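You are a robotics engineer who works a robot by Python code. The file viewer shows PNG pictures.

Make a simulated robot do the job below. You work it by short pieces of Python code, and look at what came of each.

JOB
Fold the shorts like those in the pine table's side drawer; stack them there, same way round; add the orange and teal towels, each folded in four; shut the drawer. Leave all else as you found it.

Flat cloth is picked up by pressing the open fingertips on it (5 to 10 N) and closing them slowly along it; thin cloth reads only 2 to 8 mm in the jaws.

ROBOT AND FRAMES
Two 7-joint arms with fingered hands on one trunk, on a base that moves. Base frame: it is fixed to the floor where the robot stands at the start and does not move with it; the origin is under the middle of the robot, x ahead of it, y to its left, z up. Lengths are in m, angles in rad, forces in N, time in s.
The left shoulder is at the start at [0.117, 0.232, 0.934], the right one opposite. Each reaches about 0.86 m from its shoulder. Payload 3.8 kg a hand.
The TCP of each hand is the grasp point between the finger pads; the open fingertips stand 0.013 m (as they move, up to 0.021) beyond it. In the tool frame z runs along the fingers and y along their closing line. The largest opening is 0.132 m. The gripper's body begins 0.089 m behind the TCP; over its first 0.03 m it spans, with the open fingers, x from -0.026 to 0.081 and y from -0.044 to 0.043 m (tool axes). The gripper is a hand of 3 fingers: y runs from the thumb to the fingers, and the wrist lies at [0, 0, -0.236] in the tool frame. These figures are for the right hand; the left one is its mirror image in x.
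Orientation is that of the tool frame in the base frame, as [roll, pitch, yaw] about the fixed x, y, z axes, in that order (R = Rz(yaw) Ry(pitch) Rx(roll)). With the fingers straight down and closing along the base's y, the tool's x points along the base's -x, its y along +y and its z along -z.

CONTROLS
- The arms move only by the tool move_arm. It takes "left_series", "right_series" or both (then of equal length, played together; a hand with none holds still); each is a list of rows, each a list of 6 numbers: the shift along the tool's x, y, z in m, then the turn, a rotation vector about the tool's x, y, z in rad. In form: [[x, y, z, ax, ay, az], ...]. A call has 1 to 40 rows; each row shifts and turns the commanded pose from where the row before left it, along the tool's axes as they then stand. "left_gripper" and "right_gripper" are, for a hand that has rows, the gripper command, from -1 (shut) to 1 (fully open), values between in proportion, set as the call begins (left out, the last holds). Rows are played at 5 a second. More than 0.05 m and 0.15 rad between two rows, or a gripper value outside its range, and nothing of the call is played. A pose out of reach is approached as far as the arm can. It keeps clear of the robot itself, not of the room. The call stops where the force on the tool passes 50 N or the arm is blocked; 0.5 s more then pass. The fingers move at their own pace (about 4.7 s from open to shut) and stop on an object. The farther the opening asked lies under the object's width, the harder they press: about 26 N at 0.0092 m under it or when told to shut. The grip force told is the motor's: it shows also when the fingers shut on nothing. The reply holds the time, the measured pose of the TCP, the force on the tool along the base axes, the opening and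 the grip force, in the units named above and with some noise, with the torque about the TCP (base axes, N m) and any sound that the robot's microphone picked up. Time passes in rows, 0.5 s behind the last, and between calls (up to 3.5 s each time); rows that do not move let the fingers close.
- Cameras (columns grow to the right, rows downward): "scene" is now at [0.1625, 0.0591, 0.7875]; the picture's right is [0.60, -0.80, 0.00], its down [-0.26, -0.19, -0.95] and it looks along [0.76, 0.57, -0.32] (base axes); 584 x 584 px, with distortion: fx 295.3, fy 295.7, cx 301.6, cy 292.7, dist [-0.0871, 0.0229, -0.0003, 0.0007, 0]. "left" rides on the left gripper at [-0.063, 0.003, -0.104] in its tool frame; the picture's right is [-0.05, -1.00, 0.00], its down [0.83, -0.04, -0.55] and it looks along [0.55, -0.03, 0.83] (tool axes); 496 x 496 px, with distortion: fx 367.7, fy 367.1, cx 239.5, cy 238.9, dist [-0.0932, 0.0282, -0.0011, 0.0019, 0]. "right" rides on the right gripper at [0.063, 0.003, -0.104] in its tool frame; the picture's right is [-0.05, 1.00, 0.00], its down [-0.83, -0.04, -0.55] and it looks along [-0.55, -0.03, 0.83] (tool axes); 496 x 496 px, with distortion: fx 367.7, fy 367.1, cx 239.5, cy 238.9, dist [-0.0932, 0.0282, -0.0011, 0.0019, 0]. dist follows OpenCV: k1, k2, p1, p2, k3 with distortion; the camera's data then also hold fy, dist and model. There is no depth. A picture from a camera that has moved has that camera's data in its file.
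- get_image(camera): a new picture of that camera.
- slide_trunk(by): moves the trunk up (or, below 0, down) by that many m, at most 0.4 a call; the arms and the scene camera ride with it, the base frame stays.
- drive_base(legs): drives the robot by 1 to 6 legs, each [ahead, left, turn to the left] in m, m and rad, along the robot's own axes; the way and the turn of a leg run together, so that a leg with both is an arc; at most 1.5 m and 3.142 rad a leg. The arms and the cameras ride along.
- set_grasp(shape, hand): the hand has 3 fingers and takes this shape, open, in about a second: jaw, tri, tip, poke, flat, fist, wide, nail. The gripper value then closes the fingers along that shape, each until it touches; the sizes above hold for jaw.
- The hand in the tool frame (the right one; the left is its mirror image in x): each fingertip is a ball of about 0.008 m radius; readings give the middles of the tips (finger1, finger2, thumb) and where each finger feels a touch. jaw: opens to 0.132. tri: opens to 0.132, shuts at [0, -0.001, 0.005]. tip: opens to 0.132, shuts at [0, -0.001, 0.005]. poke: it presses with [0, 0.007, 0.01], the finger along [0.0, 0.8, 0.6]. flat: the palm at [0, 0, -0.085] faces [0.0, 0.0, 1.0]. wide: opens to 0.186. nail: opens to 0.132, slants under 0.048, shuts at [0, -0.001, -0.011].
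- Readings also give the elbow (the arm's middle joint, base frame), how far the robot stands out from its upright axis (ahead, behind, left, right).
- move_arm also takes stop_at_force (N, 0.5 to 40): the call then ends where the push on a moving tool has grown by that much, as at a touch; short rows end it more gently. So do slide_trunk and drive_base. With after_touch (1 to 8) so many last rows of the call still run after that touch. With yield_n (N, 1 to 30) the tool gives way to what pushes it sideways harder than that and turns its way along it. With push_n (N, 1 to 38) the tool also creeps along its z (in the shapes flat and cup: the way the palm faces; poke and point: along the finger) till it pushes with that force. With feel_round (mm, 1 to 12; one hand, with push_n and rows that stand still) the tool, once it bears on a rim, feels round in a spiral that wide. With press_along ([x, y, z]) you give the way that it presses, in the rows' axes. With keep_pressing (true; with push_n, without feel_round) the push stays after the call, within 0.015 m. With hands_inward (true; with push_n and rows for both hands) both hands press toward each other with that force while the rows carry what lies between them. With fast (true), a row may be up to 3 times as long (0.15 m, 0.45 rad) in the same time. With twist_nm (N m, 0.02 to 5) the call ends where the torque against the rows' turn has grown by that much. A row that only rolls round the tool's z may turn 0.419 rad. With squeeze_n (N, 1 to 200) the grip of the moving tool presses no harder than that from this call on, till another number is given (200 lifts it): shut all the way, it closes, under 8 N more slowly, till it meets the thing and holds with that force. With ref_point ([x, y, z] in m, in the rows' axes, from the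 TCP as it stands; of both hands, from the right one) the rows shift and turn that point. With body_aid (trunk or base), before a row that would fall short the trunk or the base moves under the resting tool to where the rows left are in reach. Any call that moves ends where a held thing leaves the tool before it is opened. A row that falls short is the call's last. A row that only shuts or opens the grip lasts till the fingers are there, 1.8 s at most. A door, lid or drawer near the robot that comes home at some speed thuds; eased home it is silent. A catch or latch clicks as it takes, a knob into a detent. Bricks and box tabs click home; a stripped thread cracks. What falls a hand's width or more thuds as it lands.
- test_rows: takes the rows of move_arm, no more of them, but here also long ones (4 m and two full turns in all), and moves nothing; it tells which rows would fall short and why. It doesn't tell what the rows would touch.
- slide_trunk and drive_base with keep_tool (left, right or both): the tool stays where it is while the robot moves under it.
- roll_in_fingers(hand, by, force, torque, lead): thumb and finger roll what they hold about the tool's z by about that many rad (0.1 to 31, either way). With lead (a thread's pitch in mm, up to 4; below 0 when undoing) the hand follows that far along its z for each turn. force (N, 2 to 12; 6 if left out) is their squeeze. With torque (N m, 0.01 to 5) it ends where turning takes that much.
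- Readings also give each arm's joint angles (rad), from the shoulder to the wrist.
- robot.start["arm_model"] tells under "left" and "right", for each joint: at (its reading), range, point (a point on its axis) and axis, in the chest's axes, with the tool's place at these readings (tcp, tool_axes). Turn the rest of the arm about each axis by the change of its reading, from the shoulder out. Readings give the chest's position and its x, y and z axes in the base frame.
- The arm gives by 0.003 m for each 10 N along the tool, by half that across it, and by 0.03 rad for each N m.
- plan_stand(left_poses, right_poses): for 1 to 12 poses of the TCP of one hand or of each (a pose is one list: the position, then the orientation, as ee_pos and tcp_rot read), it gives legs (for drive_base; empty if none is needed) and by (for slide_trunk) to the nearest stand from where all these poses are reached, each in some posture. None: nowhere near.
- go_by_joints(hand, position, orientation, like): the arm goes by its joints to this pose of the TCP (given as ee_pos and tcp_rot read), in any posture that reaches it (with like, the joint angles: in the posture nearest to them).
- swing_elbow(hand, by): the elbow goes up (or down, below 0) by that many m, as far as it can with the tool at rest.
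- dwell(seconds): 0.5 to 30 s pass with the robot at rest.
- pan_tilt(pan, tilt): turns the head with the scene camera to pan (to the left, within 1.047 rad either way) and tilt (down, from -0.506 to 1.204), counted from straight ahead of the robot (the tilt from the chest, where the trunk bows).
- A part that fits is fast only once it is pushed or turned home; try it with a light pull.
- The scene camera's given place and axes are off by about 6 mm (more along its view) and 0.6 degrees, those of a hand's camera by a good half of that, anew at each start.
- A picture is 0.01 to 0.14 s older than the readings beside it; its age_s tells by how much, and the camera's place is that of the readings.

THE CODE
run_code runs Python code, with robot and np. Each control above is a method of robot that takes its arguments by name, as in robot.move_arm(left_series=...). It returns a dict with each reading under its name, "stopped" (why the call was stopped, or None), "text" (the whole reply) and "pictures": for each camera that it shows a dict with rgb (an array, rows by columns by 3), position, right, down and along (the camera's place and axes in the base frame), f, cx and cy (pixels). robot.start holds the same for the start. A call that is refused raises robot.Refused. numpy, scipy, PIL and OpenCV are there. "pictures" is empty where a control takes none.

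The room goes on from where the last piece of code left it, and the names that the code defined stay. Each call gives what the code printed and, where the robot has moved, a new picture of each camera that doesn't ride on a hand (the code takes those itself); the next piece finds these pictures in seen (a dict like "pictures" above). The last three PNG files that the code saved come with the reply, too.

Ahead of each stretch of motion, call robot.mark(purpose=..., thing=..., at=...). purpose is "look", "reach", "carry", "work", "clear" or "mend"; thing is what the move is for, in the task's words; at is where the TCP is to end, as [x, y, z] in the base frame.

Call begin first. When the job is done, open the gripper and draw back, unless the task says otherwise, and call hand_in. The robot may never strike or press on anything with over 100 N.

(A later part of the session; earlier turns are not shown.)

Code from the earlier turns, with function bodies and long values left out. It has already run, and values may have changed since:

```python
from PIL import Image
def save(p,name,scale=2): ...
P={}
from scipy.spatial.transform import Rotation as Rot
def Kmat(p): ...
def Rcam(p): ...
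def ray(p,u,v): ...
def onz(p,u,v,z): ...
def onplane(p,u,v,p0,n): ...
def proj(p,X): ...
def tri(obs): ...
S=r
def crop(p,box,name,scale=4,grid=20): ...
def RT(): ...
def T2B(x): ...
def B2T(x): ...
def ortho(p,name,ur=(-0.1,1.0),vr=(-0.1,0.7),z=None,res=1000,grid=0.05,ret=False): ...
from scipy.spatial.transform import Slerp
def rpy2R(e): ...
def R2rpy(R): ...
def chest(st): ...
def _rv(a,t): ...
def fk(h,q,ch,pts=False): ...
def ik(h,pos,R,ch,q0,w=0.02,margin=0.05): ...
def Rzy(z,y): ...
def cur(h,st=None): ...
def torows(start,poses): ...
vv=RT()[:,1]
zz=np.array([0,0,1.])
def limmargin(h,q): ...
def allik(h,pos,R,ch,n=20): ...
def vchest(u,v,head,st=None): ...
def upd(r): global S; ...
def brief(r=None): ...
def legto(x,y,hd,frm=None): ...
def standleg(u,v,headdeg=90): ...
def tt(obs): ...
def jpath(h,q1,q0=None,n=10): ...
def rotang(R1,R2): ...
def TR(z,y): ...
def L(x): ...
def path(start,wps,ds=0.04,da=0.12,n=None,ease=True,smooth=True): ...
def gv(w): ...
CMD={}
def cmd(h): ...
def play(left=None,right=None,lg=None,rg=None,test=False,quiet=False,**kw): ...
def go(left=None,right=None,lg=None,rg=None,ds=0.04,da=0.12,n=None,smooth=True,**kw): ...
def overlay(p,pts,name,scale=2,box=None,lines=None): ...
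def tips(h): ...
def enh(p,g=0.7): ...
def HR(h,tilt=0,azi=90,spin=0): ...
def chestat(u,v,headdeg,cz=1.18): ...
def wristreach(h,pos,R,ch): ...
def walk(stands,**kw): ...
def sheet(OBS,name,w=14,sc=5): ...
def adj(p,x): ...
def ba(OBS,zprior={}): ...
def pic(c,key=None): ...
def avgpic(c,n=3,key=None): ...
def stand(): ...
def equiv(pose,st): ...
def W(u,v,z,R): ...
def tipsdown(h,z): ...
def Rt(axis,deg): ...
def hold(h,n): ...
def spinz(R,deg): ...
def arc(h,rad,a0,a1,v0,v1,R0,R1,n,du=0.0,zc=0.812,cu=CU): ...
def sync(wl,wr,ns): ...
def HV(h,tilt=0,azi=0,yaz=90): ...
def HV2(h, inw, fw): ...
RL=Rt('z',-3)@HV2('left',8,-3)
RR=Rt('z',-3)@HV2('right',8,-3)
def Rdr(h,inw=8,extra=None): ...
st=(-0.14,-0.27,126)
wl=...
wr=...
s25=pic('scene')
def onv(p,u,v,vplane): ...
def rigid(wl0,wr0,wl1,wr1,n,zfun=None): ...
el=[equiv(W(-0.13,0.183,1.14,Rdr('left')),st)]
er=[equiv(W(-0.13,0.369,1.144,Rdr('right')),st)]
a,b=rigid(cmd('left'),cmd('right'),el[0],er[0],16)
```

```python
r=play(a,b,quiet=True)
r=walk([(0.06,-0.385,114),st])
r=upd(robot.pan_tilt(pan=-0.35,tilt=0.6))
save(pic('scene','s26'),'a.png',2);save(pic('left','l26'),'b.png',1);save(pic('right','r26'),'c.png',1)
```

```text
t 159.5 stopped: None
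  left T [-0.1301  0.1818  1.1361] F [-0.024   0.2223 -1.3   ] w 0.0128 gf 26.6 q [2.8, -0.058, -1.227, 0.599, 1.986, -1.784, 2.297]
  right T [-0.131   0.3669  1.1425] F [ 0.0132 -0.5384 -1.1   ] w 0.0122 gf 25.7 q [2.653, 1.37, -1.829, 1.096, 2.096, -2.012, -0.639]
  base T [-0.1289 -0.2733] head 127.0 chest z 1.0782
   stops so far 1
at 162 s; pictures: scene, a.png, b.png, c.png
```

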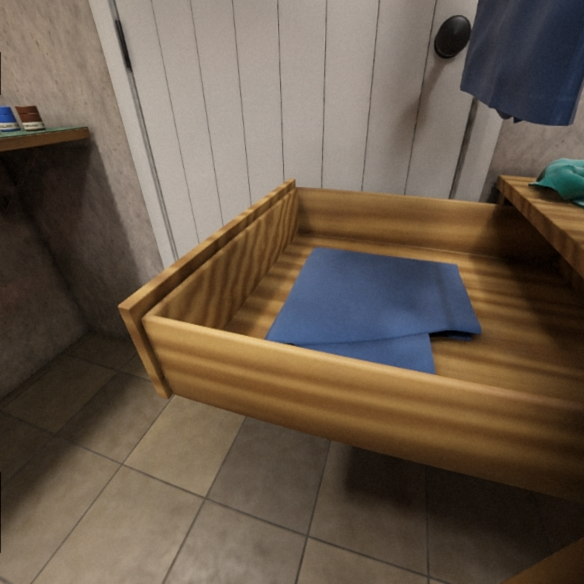

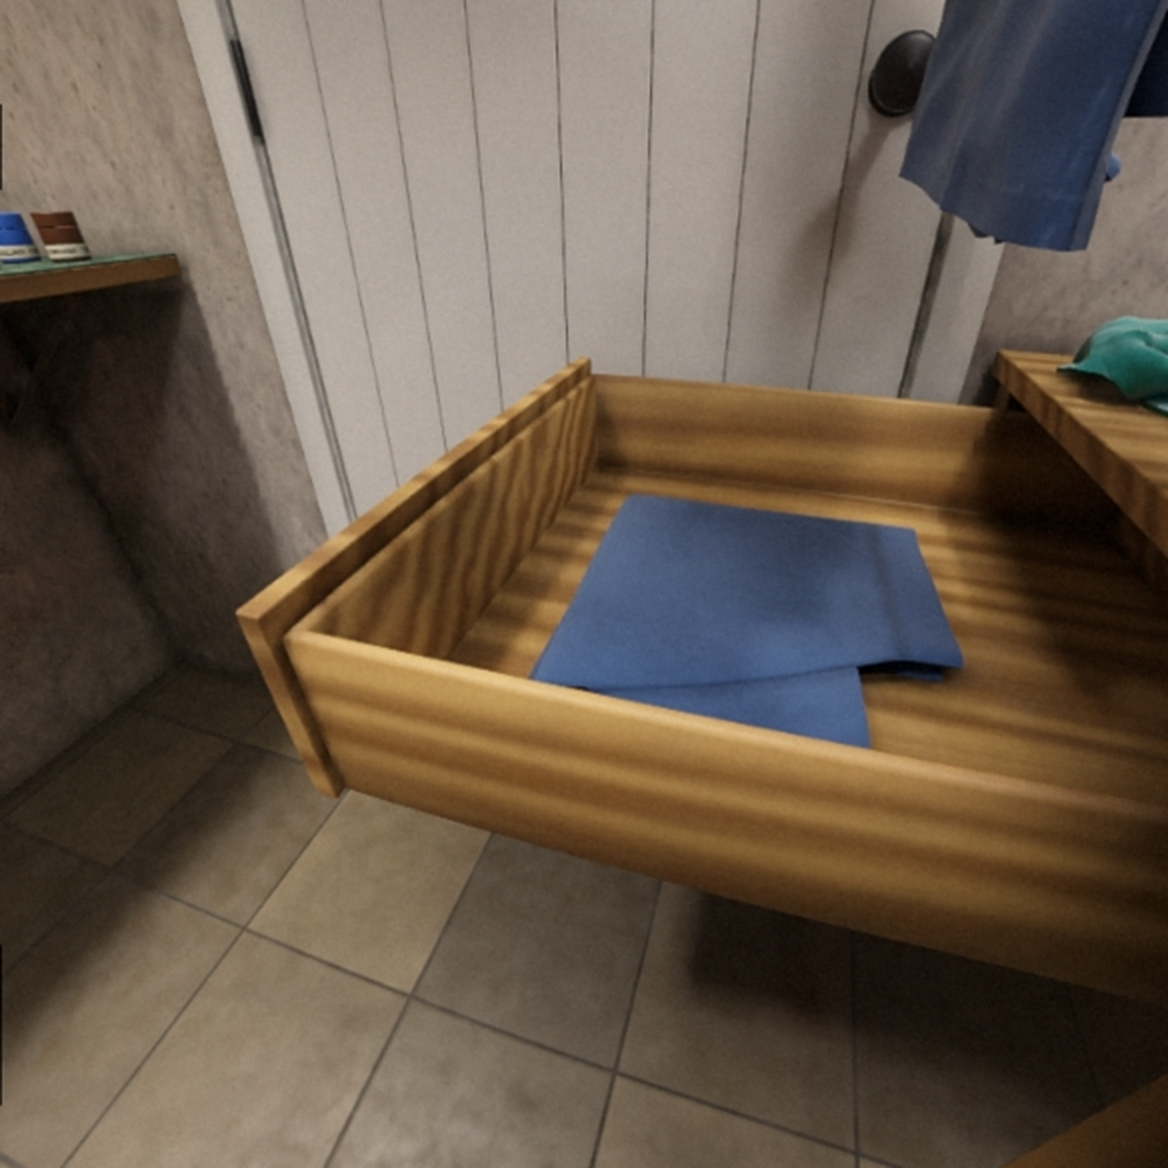

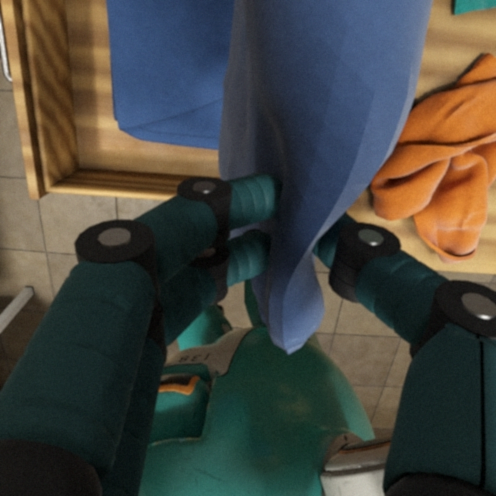

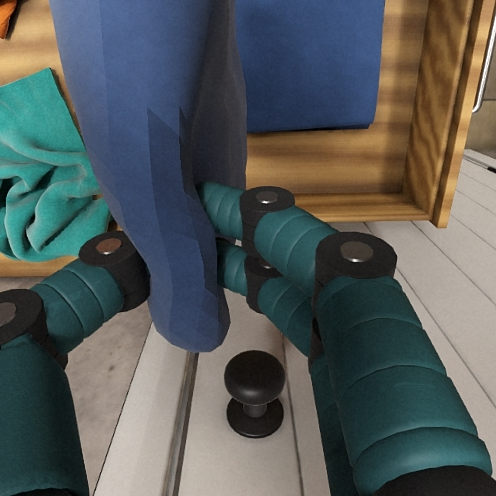

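```python
s26=P['s26']
print('G',B2T(onz(s26,457,264,0.67)),'H',B2T(onz(s26,481,333,0.67)),'I',B2T(onz(s26,315,248,0.67)),B2T(onz(P['r26'],373,124,0.67)))
def pair(u,z,vm=0.274,yaw=1.0,lean=0,half=0.093):
    Ry=Rt('z',yaw);d=Ry@vv*half;m=T2B([u,vm,z]);E=Ry@Rt('v',-lean)
    return (m-d,Rdr('left',8,E)),(m+d+zz*0.004,Rdr('right',8,E))
seq=[pair(-0.09,1.05),pair(-0.072,0.94)]
seq2=[pair(-0.10,0.885),pair(-0.17,0.825),pair(-0.25,0.76),pair(-0.312,0.705)]
t=play([s_[0] for s_ in seq+seq2],[s_[1] for s_ in seq+seq2],test=True)
if 'every row' in t['text']:
    r=go([s_[0] for s_ in seq],[s_[1] for s_ in seq],ds=0.025)
    r=upd(robot.pan_tilt(pan=-0.7,tilt=0.6))
    save(pic('scene','s27'),'a.png',2);save(pic('left','l27'),'b.png',1);save(pic('right','r27'),'c.png',1)
```

```text
G [-0.0686  0.4187  0.67  ] H [-0.0634  0.2285  0.67  ] I [-0.3327  0.41    0.67  ] [-0.3349  0.4085  0.67  ]
TEST: every row is in reach
t 167.3 stopped: None
  left T [-0.0702  0.1807  0.9401] F [-0.1286 -0.0589 -1.5   ] w 0.0128 gf 25.5 q [2.541, -0.175, -1.384, 0.946, 1.852, -1.44, 2.592]
  right T [-0.0742  0.3665  0.9435] F [ 0.1177 -0.2572 -1.    ] w 0.0122 gf 26.1 q [2.382, 1.679, -1.934, 1.587, 2.007, -1.562, -0.632]
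  base T [-0.1291 -0.2732] head 127.0 chest z 1.0783
   left joints allow a turn about the tool's z of [5.585, -0.349]
   right joints allow a turn about the tool's z of [3.665, -2.269]
   stops so far 1
at 169 s; pictures: scene, a.png, b.png, c.png
```

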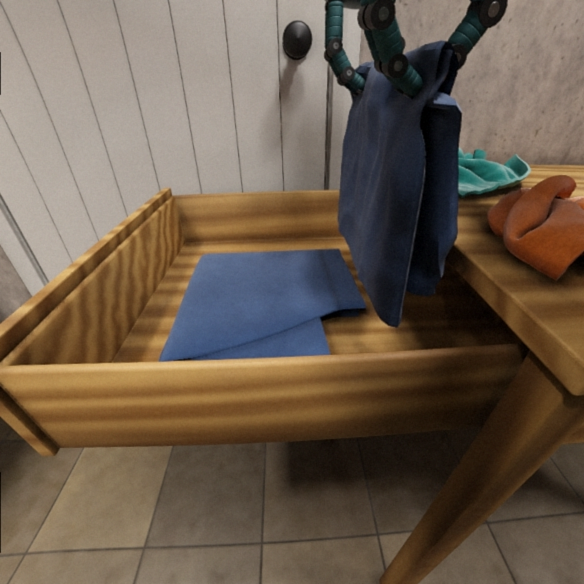

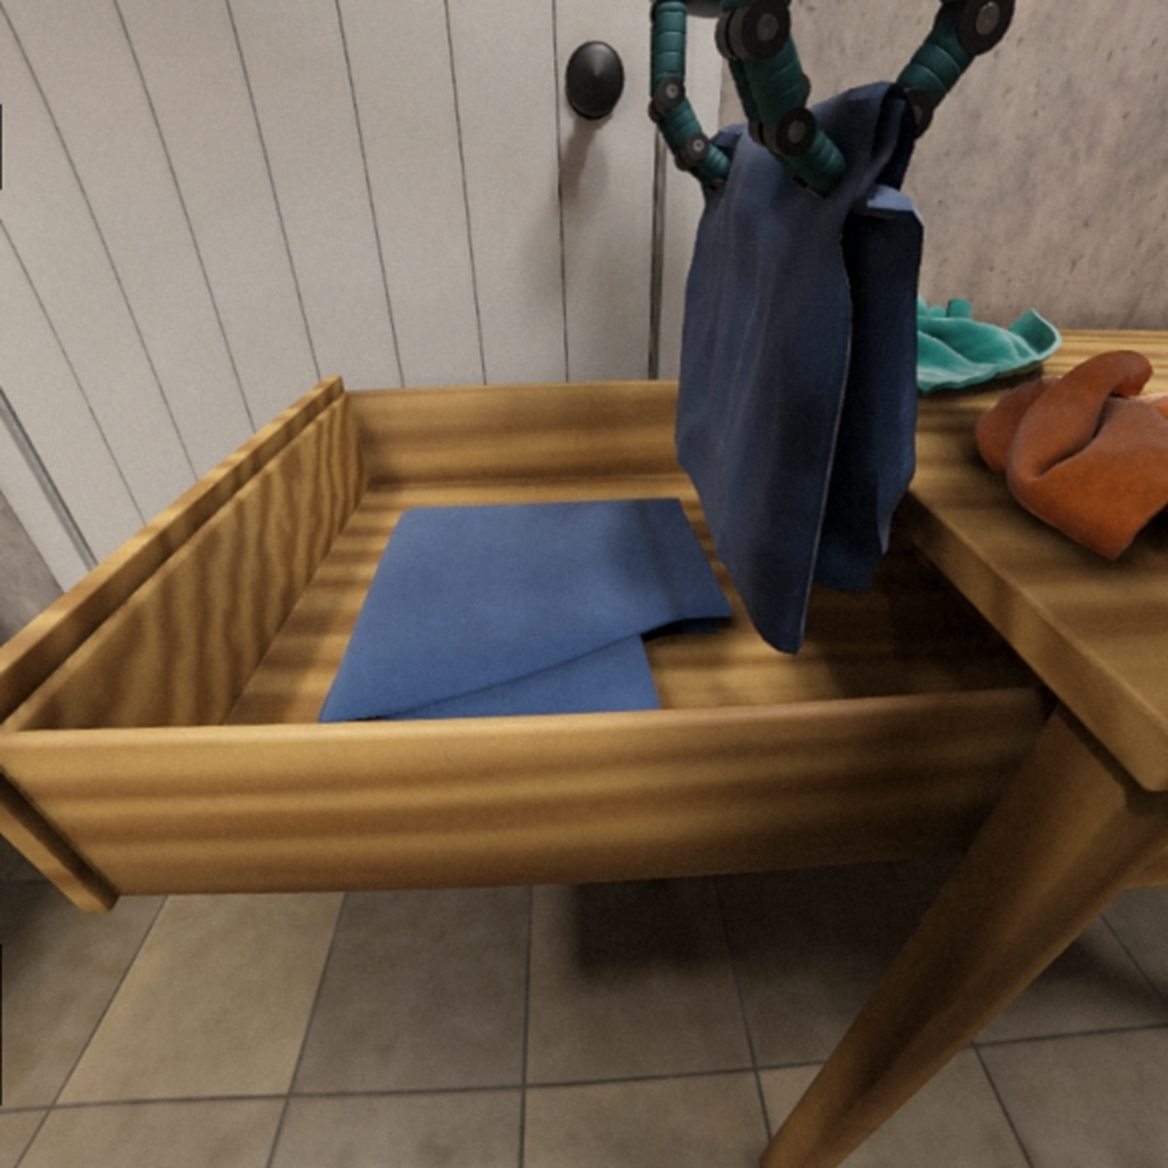

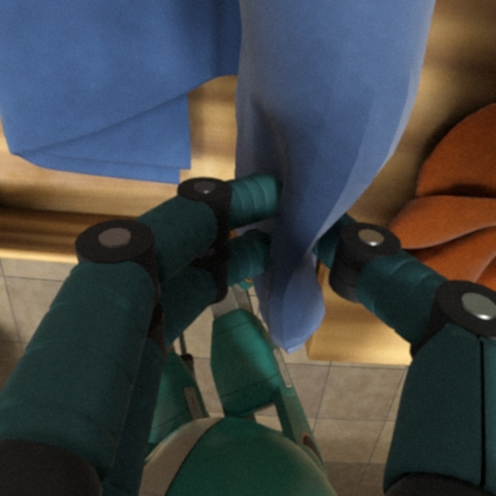

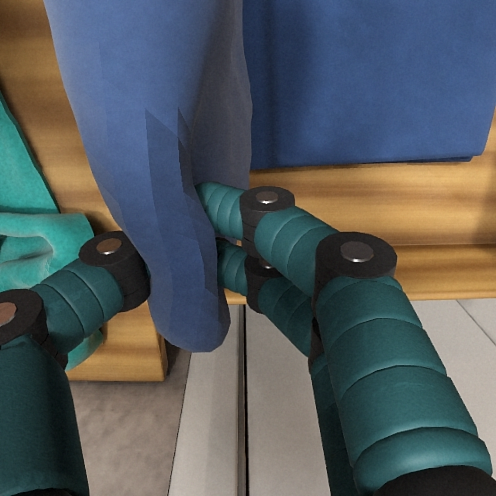

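```python
seq2=[pair(-0.078,0.912),pair(-0.108,0.882),pair(-0.175,0.825),pair(-0.255,0.76)]
r=go([s_[0] for s_ in seq2],[s_[1] for s_ in seq2],ds=0.018)
save(pic('scene','s28'),'a.png',2);save(pic('left','l28'),'b.png',1);save(pic('right','r28'),'c.png',1)
```

```text
t 173.1 stopped: None
  left T [-0.2541  0.1806  0.7609] F [ 0.024  -0.2223 -0.7   ] w 0.0128 gf 26.4 q [2.162, 0.204, -1.709, 1.4, 1.599, -1.103, 2.606]
  right T [-0.2568  0.3678  0.7644] F [-0.0108 -0.316  -0.2   ] w 0.0122 gf 25.9 q [2.032, 1.066, -1.958, 1.23, 2.108, -1.157, -0.536]
  base T [-0.1291 -0.2732] head 127.0 chest z 1.0784
   left joints allow a turn about the tool's z of [5.585, -0.349]
   right joints allow a turn about the tool's z of [3.665, -2.443]
   stops so far 1
at 173 s; pictures: scene, a.png, b.png, c.png
```

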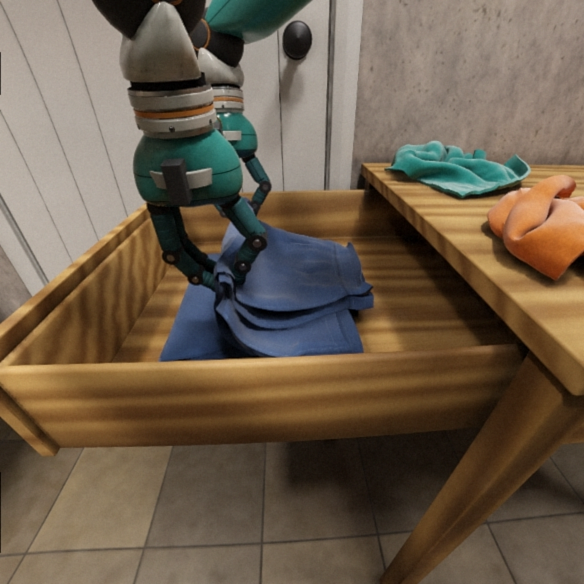

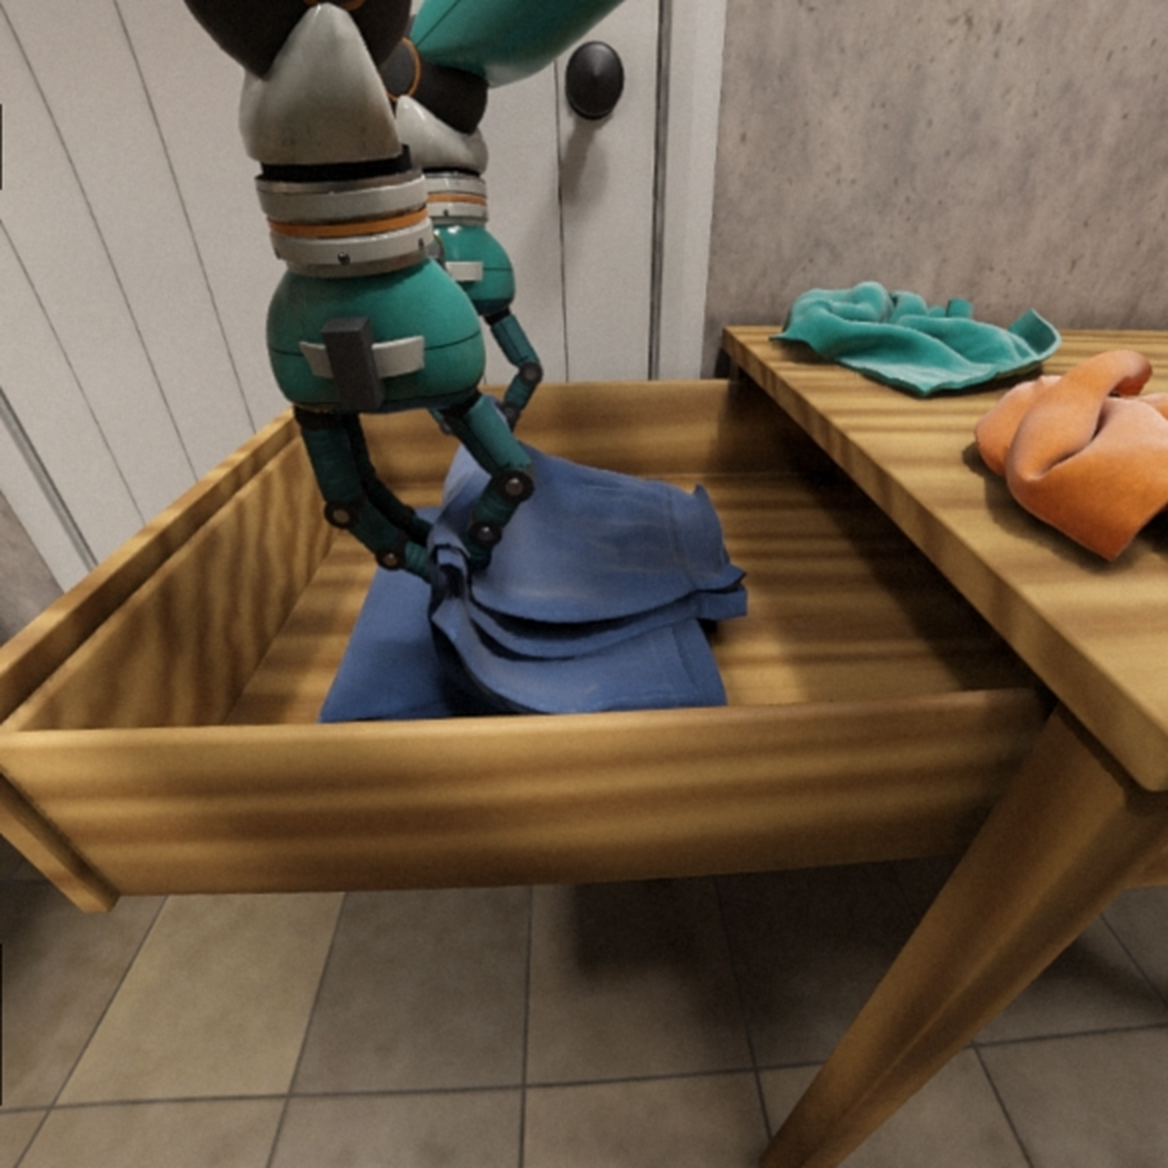

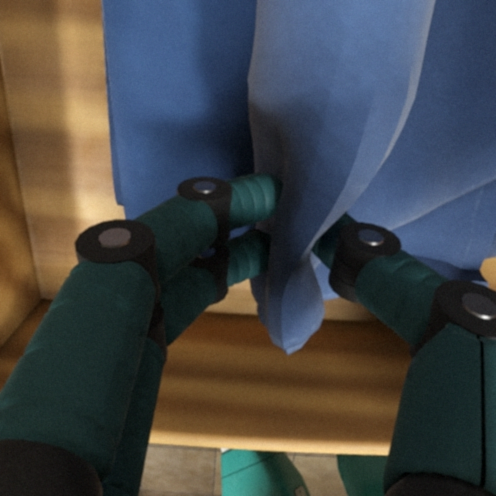

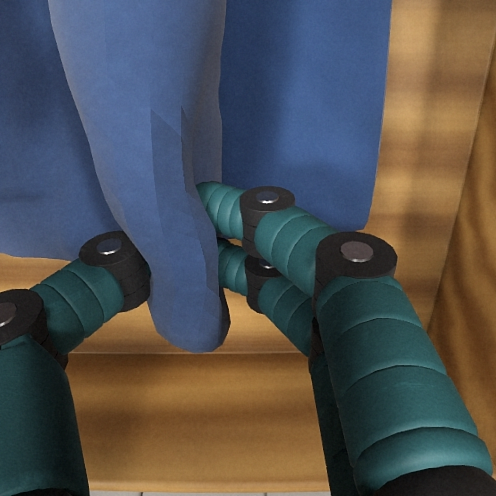

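```python
seq2=[pair(-0.295,0.722),pair(-0.311,0.697)]
r=go([s_[0] for s_ in seq2],[s_[1] for s_ in seq2],ds=0.018)
save(pic('scene','s29'),'a.png',2);save(pic('left','l29'),'b.png',1);save(pic('right','r29'),'c.png',1)
```

```text
t 174.8 stopped: None
  left T [-0.3084  0.1805  0.6994] F [ 2.0248 -0.0062  2.7   ] w 0.0131 gf 26.2 q [2.046, 0.264, -1.791, 1.361, 1.538, -1.007, 2.515]
  right T [-0.3126  0.3671  0.7024] F [1.3928 0.0155 2.2   ] w 0.0122 gf 26.4 q [1.897, 0.817, -1.908, 0.918, 2.133, -1.152, -0.593]
  base T [-0.129  -0.2733] head 127.0 chest z 1.0778
   left joints allow a turn about the tool's z of [5.411, -0.524]
   right joints allow a turn about the tool's z of [3.84, -2.443]
   stops so far 1
at 176 s; pictures: scene, a.png, b.png, c.png
```

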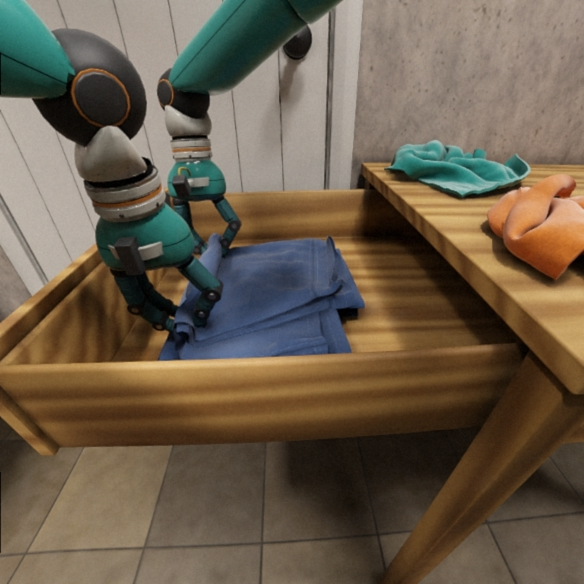

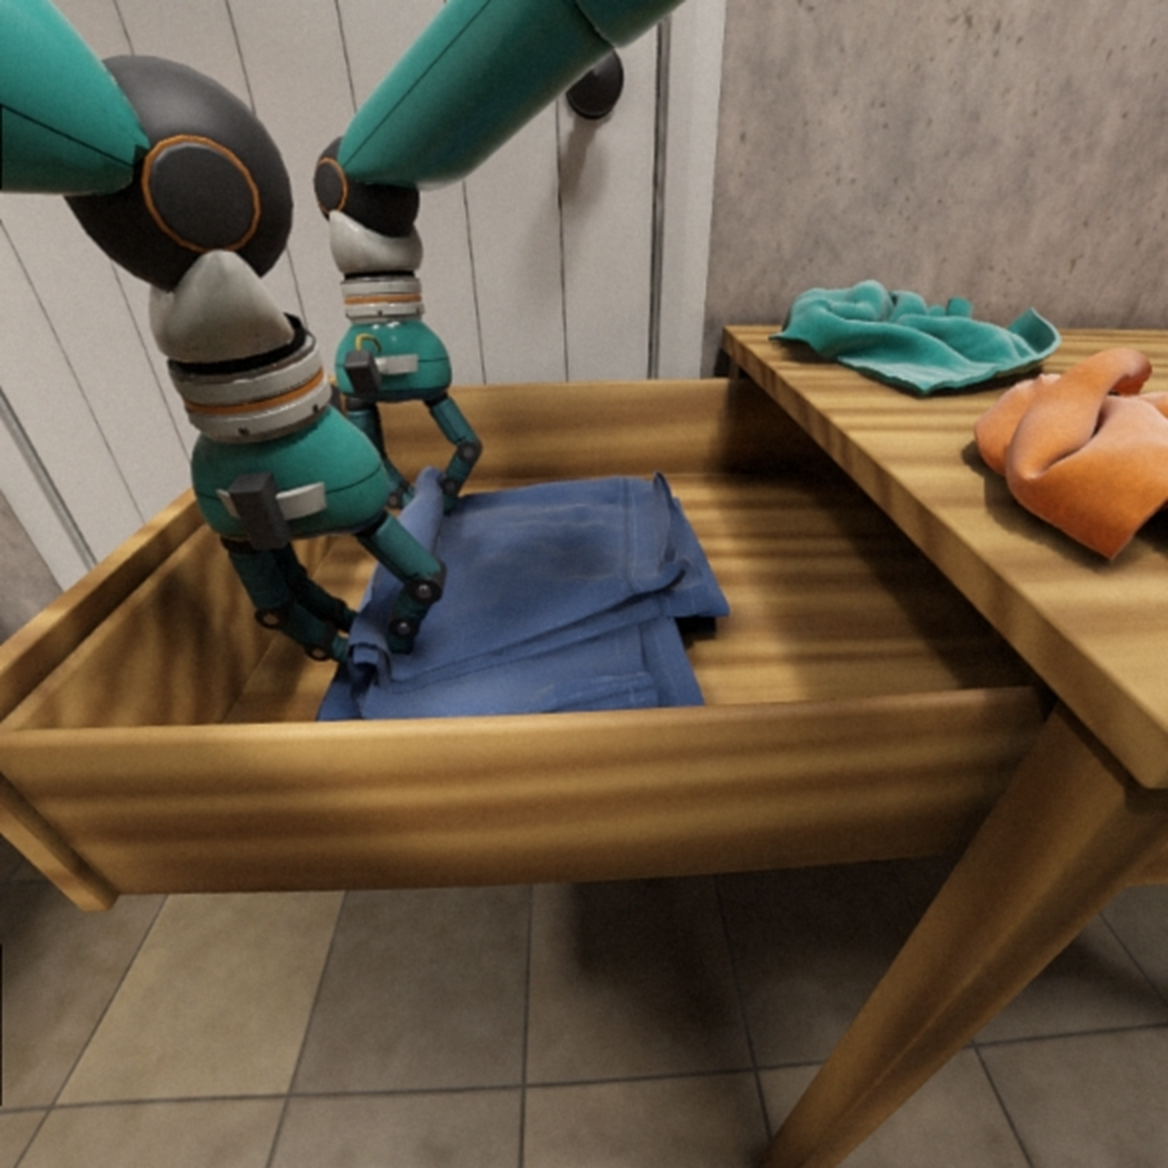

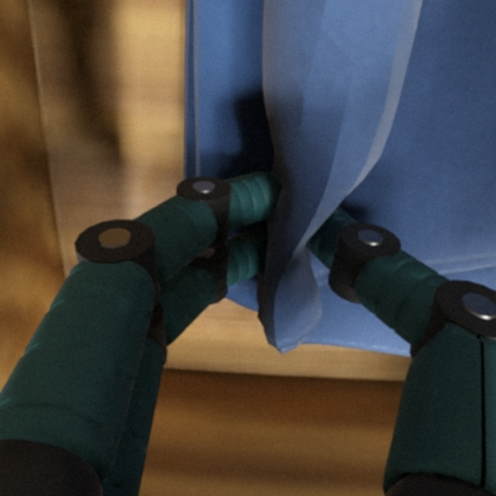

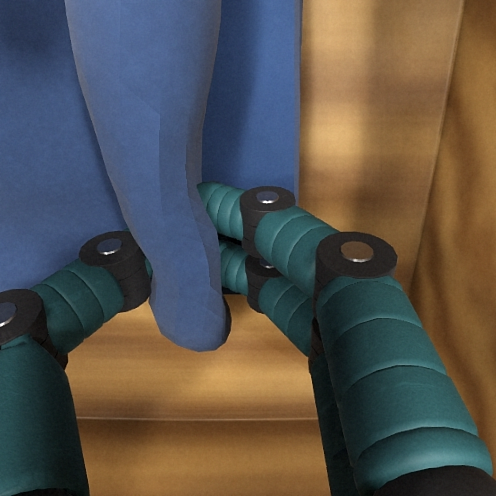

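```python
robot.mark(purpose="clear",thing="folded shorts (let go in the drawer)",at=L(T2B([-0.30,0.275,0.92])))
seq=[pair(-0.311,0.703),pair(-0.314,0.708),pair(-0.318,0.74),pair(-0.31,0.82)]
a,b=sync([s_[0] for s_ in seq],[s_[1] for s_ in seq],[2,6,3,3])
r=play(a,b,lg=gv(0.055),rg=gv(0.055))
save(pic('scene','s30'),'a.png',2);save(pic('left','l30'),'b.png',1);save(pic('right','r30'),'c.png',1)
```

```text
t 179.5 stopped: None
  left T [-0.3086  0.1808  0.8215] F [-0.0697 -0.1875  0.    ] w 0.0547 gf 0.0 q [2.231, 0.38, -1.663, 1.484, 1.689, -1.166, 2.499]
  right T [-0.3118  0.367   0.8244] F [0.0697 0.1875 0.4   ] w 0.056 gf 0.0 q [2.114, 0.955, -1.902, 1.079, 2.149, -1.311, -0.522]
  base T [-0.1291 -0.2732] head 127.0 chest z 1.0781
   left joints allow a turn about the tool's z of [5.411, -0.524]
   right joints allow a turn about the tool's z of [3.665, -2.443]
   stops so far 1
at 179 s; pictures: scene, a.png, b.png, c.png
```

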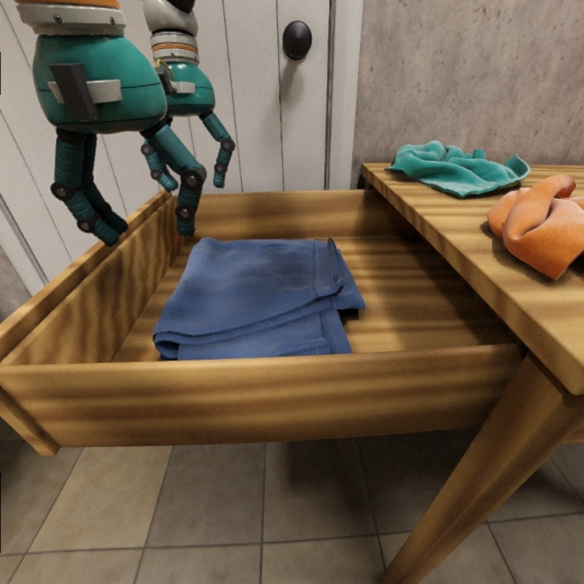

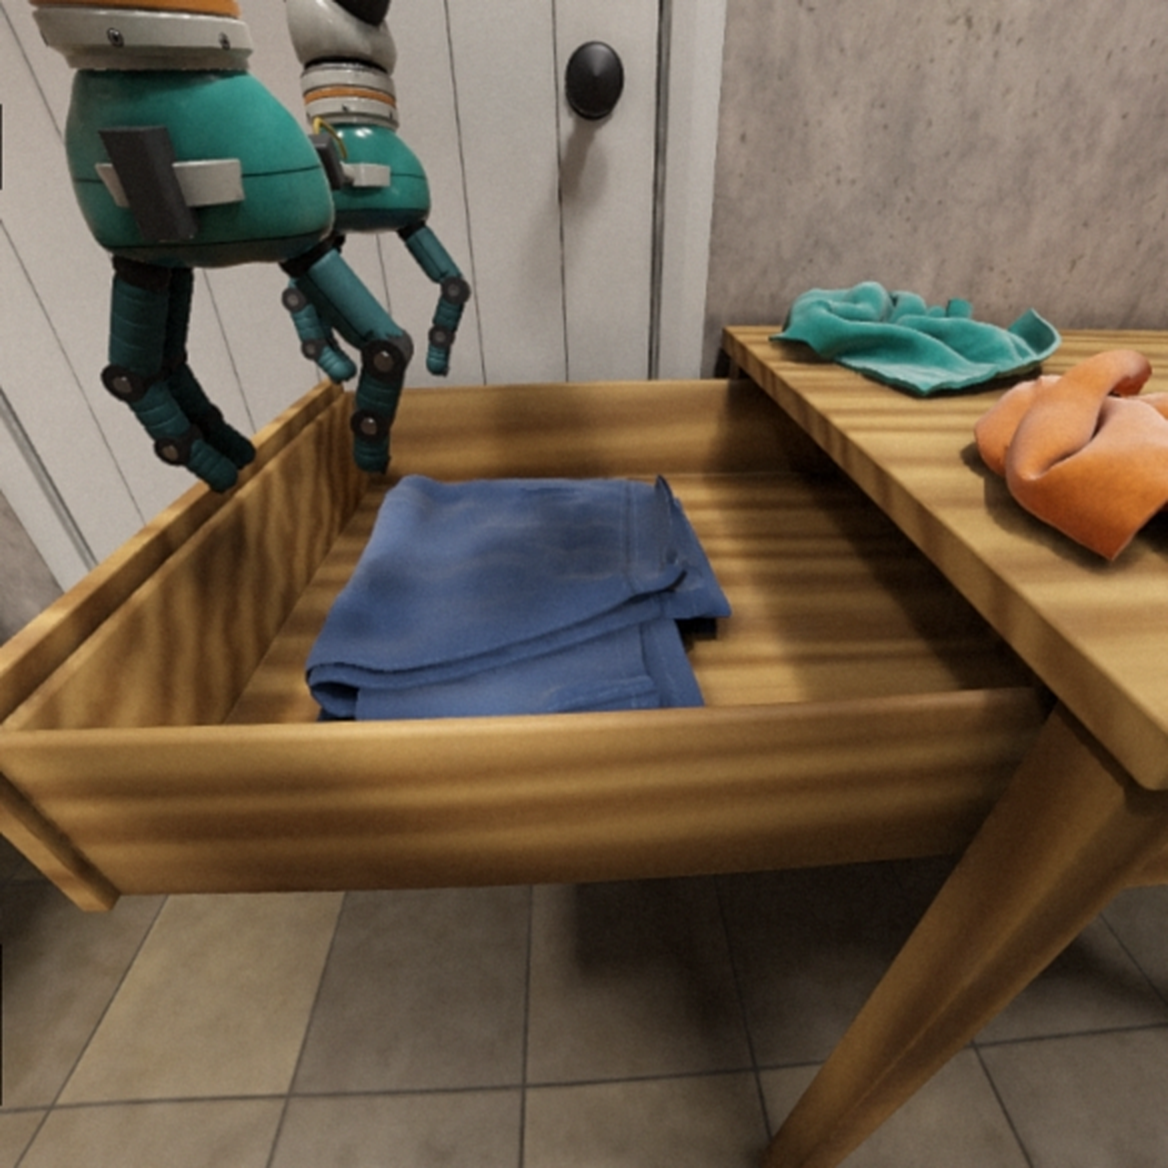

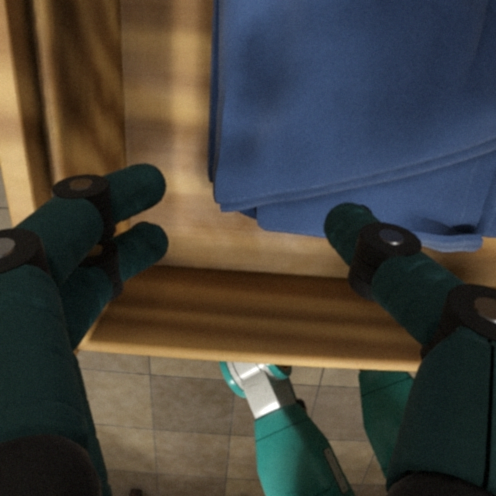

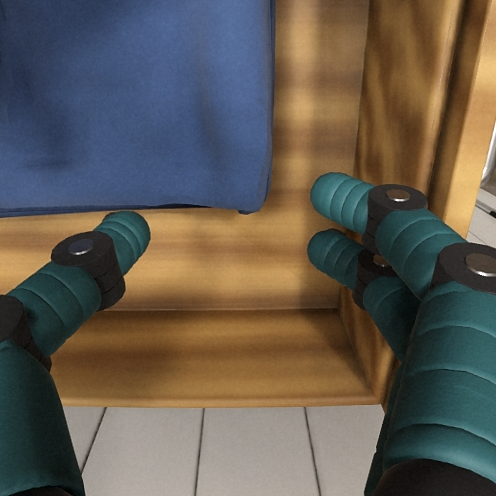

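```python
robot.mark(purpose="reach",thing="orange towel",at=L(T2B([0.18,0.24,0.85])))
r=upd(robot.slide_trunk(by=0.10));CMD.clear();brief(r)
wl=[W(-0.24,0.24,1.02,HV('left',28,100,170))];wr=[W(-0.16,0.33,1.0,HV('right',8,180,160)),W(0.09,0.17,1.03,HV('right',25,200,115))]
t=play(left=wl+wl,right=wr,test=True)
if 'every row' in t['text']:
    r=go(left=wl,right=wr,lg=gv(0.07),rg=gv(0.09))
    s31=avgpic('scene',2,'s31');l31=avgpic('left',2,'l31');r31=avgpic('right',3,'r31')
    ortho(l31,'o1.png',ur=(-0.45,0.05),vr=(0.03,0.55),z=0.695,res=1700);save(r31,'b.png',2);save(s31,'a.png',2)
```

```text
t 181.3 stopped: None
  left T [-0.3083  0.1815  0.9188] F [-0.0349 -0.0937  0.2   ] w 0.0547 gf 0.0 q [1.567, 0.171, -1.164, 1.197, 1.279, -1.517, 2.246]
  right T [-0.3114  0.3667  0.9214] F [0.1046 0.2812 0.5   ] w 0.056 gf 0.0 q [1.552, 0.463, -0.97, 0.274, 1.37, -1.655, -0.838]
  base T [-0.1291 -0.2732] head 127.0 chest z 1.182
   stops so far 1
TEST: every row is in reach
t 184.6 stopped: None
  left T [-0.2408  0.2389  1.0236] F [-0.1634 -0.1526 -0.3   ] w 0.0691 gf 0.0 q [1.759, 0.093, -1.143, 1.265, 1.096, -1.436, 2.271]
  right T [0.0892 0.1692 1.0325] F [-0.3052  0.3269  0.3   ] w 0.0867 gf 0.1 q [0.955, 2.45, -1.272, 2.157, 2.557, -1.037, -0.136]
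  base T [-0.1291 -0.2732] head 127.0 chest z 1.1819
   left joints allow a turn about the tool's z of [5.236, -1.222]
   right joints allow a turn about the tool's z of [3.316, -3.142]
   stops so far 1
at 185 s; pictures: scene, o1.png, b.png, a.png
```

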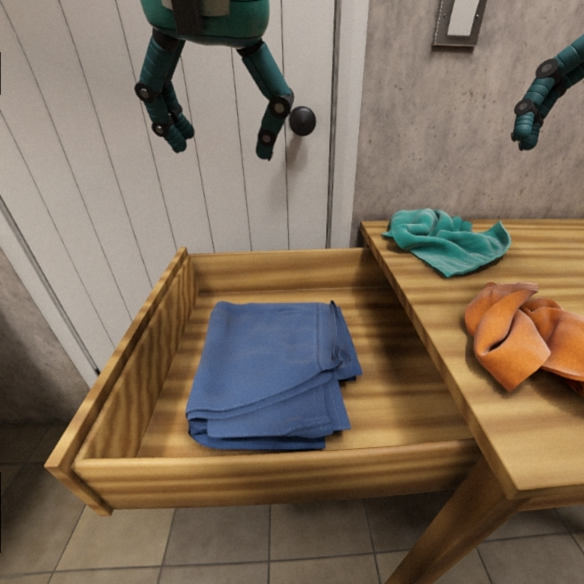

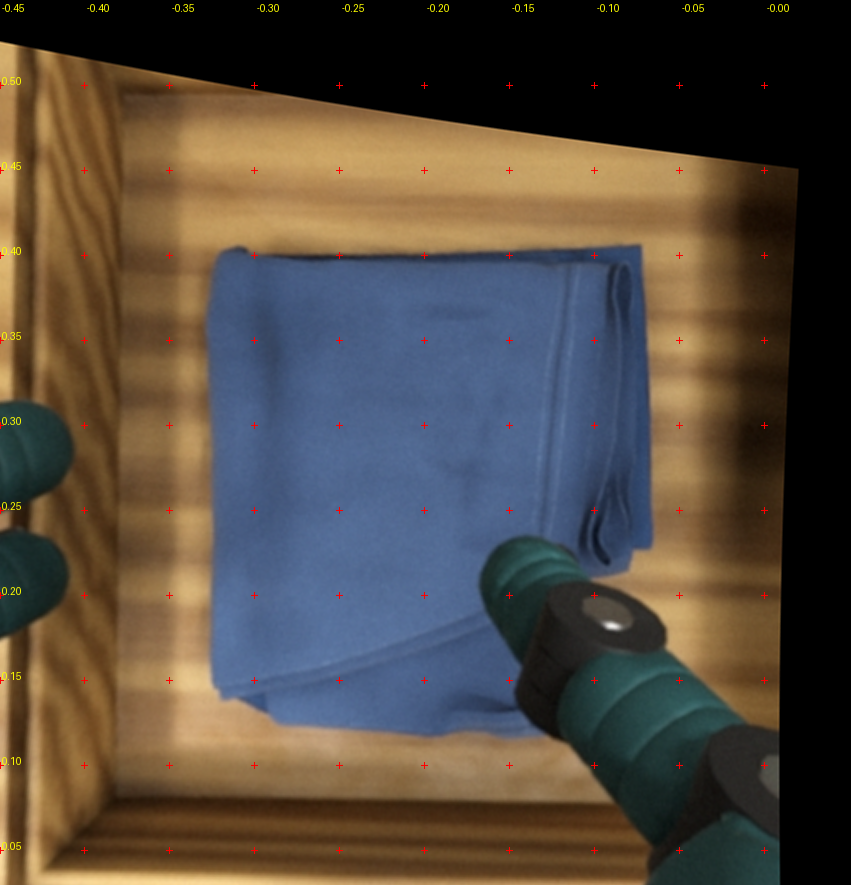

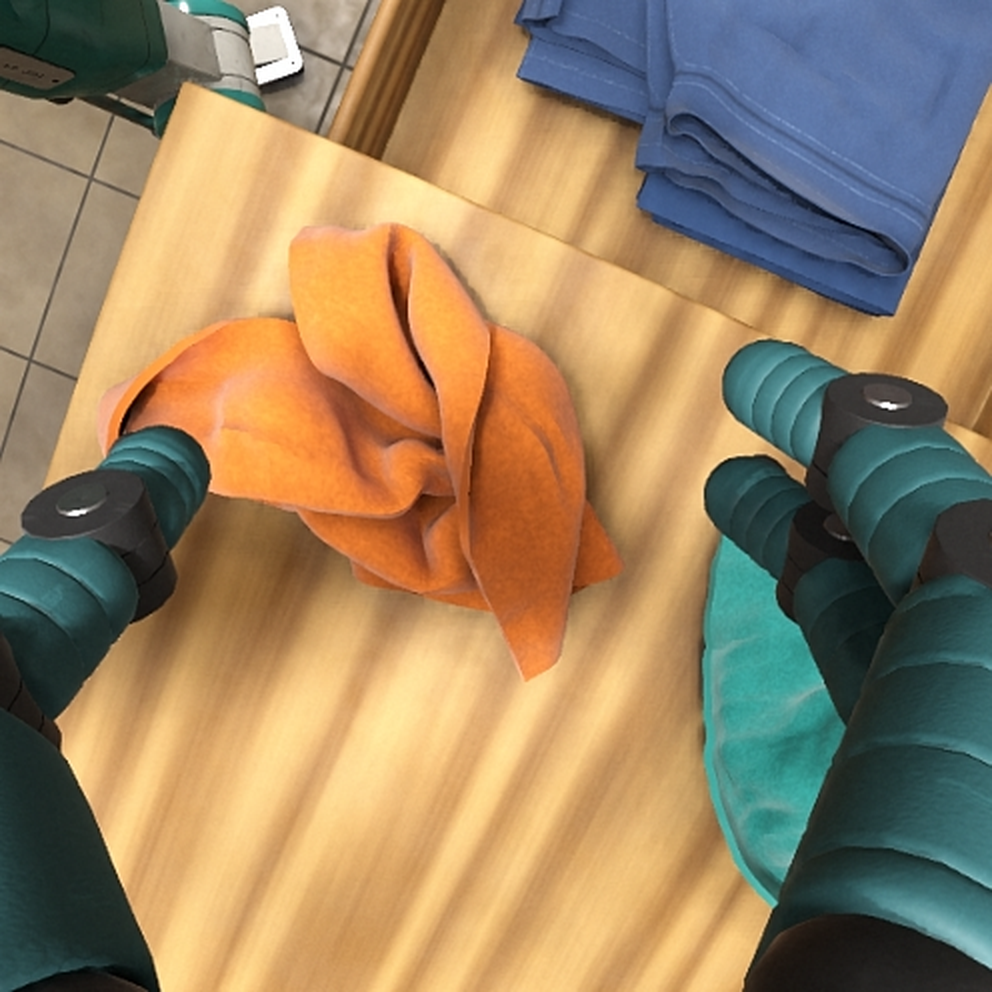

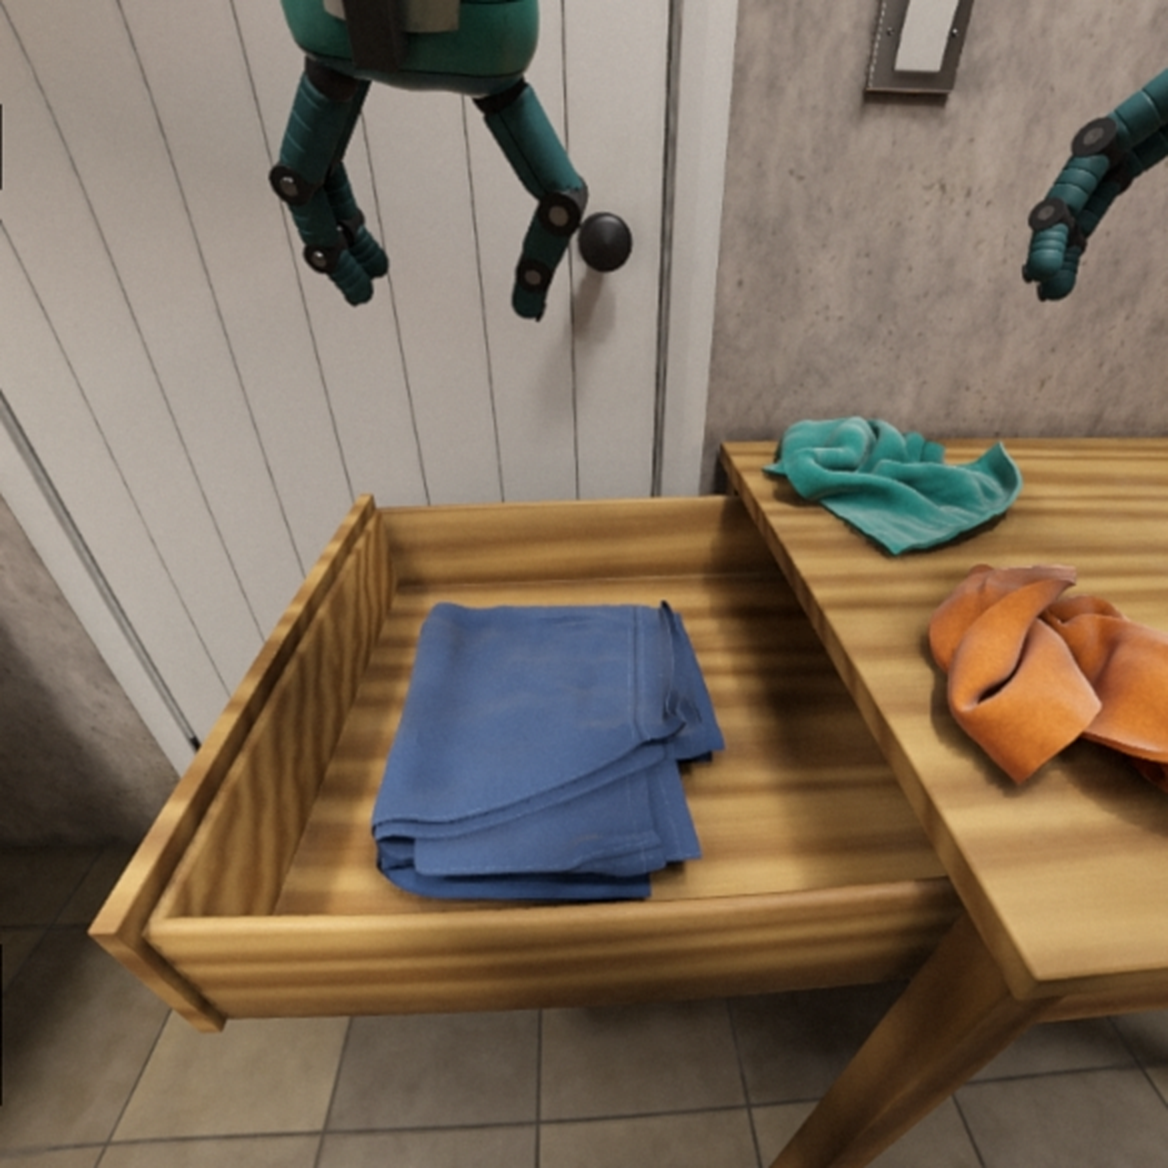

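```python
crop(P['r8'],(135,230,310,470),'a.png',5)
crop(P['r31'],(40,100,330,350),'b.png',5)
def tile(items,name,H=480):
    ims=[]
    for p,box in items:
        im=Image.fromarray(enh(p,0.8)['rgb']).crop(box); ims.append(im.resize((int(im.width*H/im.height),H),Image.BICUBIC))
    Wd=1500;rows=[[]];x=0
    for im in ims:
        if x+im.width>Wd and rows[-1]: rows.append([]);x=0
        rows[-1].append((x,im));x+=im.width+4
    out=Image.new('RGB',(Wd,len(rows)*(H+4)))
    for i,row in enumerate(rows):
        for x,im in row: out.paste(im,(x,i*(H+4)))
    out.save(name)
tile([(P['s9'],(65,225,245,385)),(P['s2'],(320,295,460,380)),(P['s13'],(0,250,160,400)),(P['s1'],(298,300,440,375)),(P['s3'],(460,265,584,425))],'c.png')
```

```text
at 185 s; pictures: a.png, b.png, c.png
```

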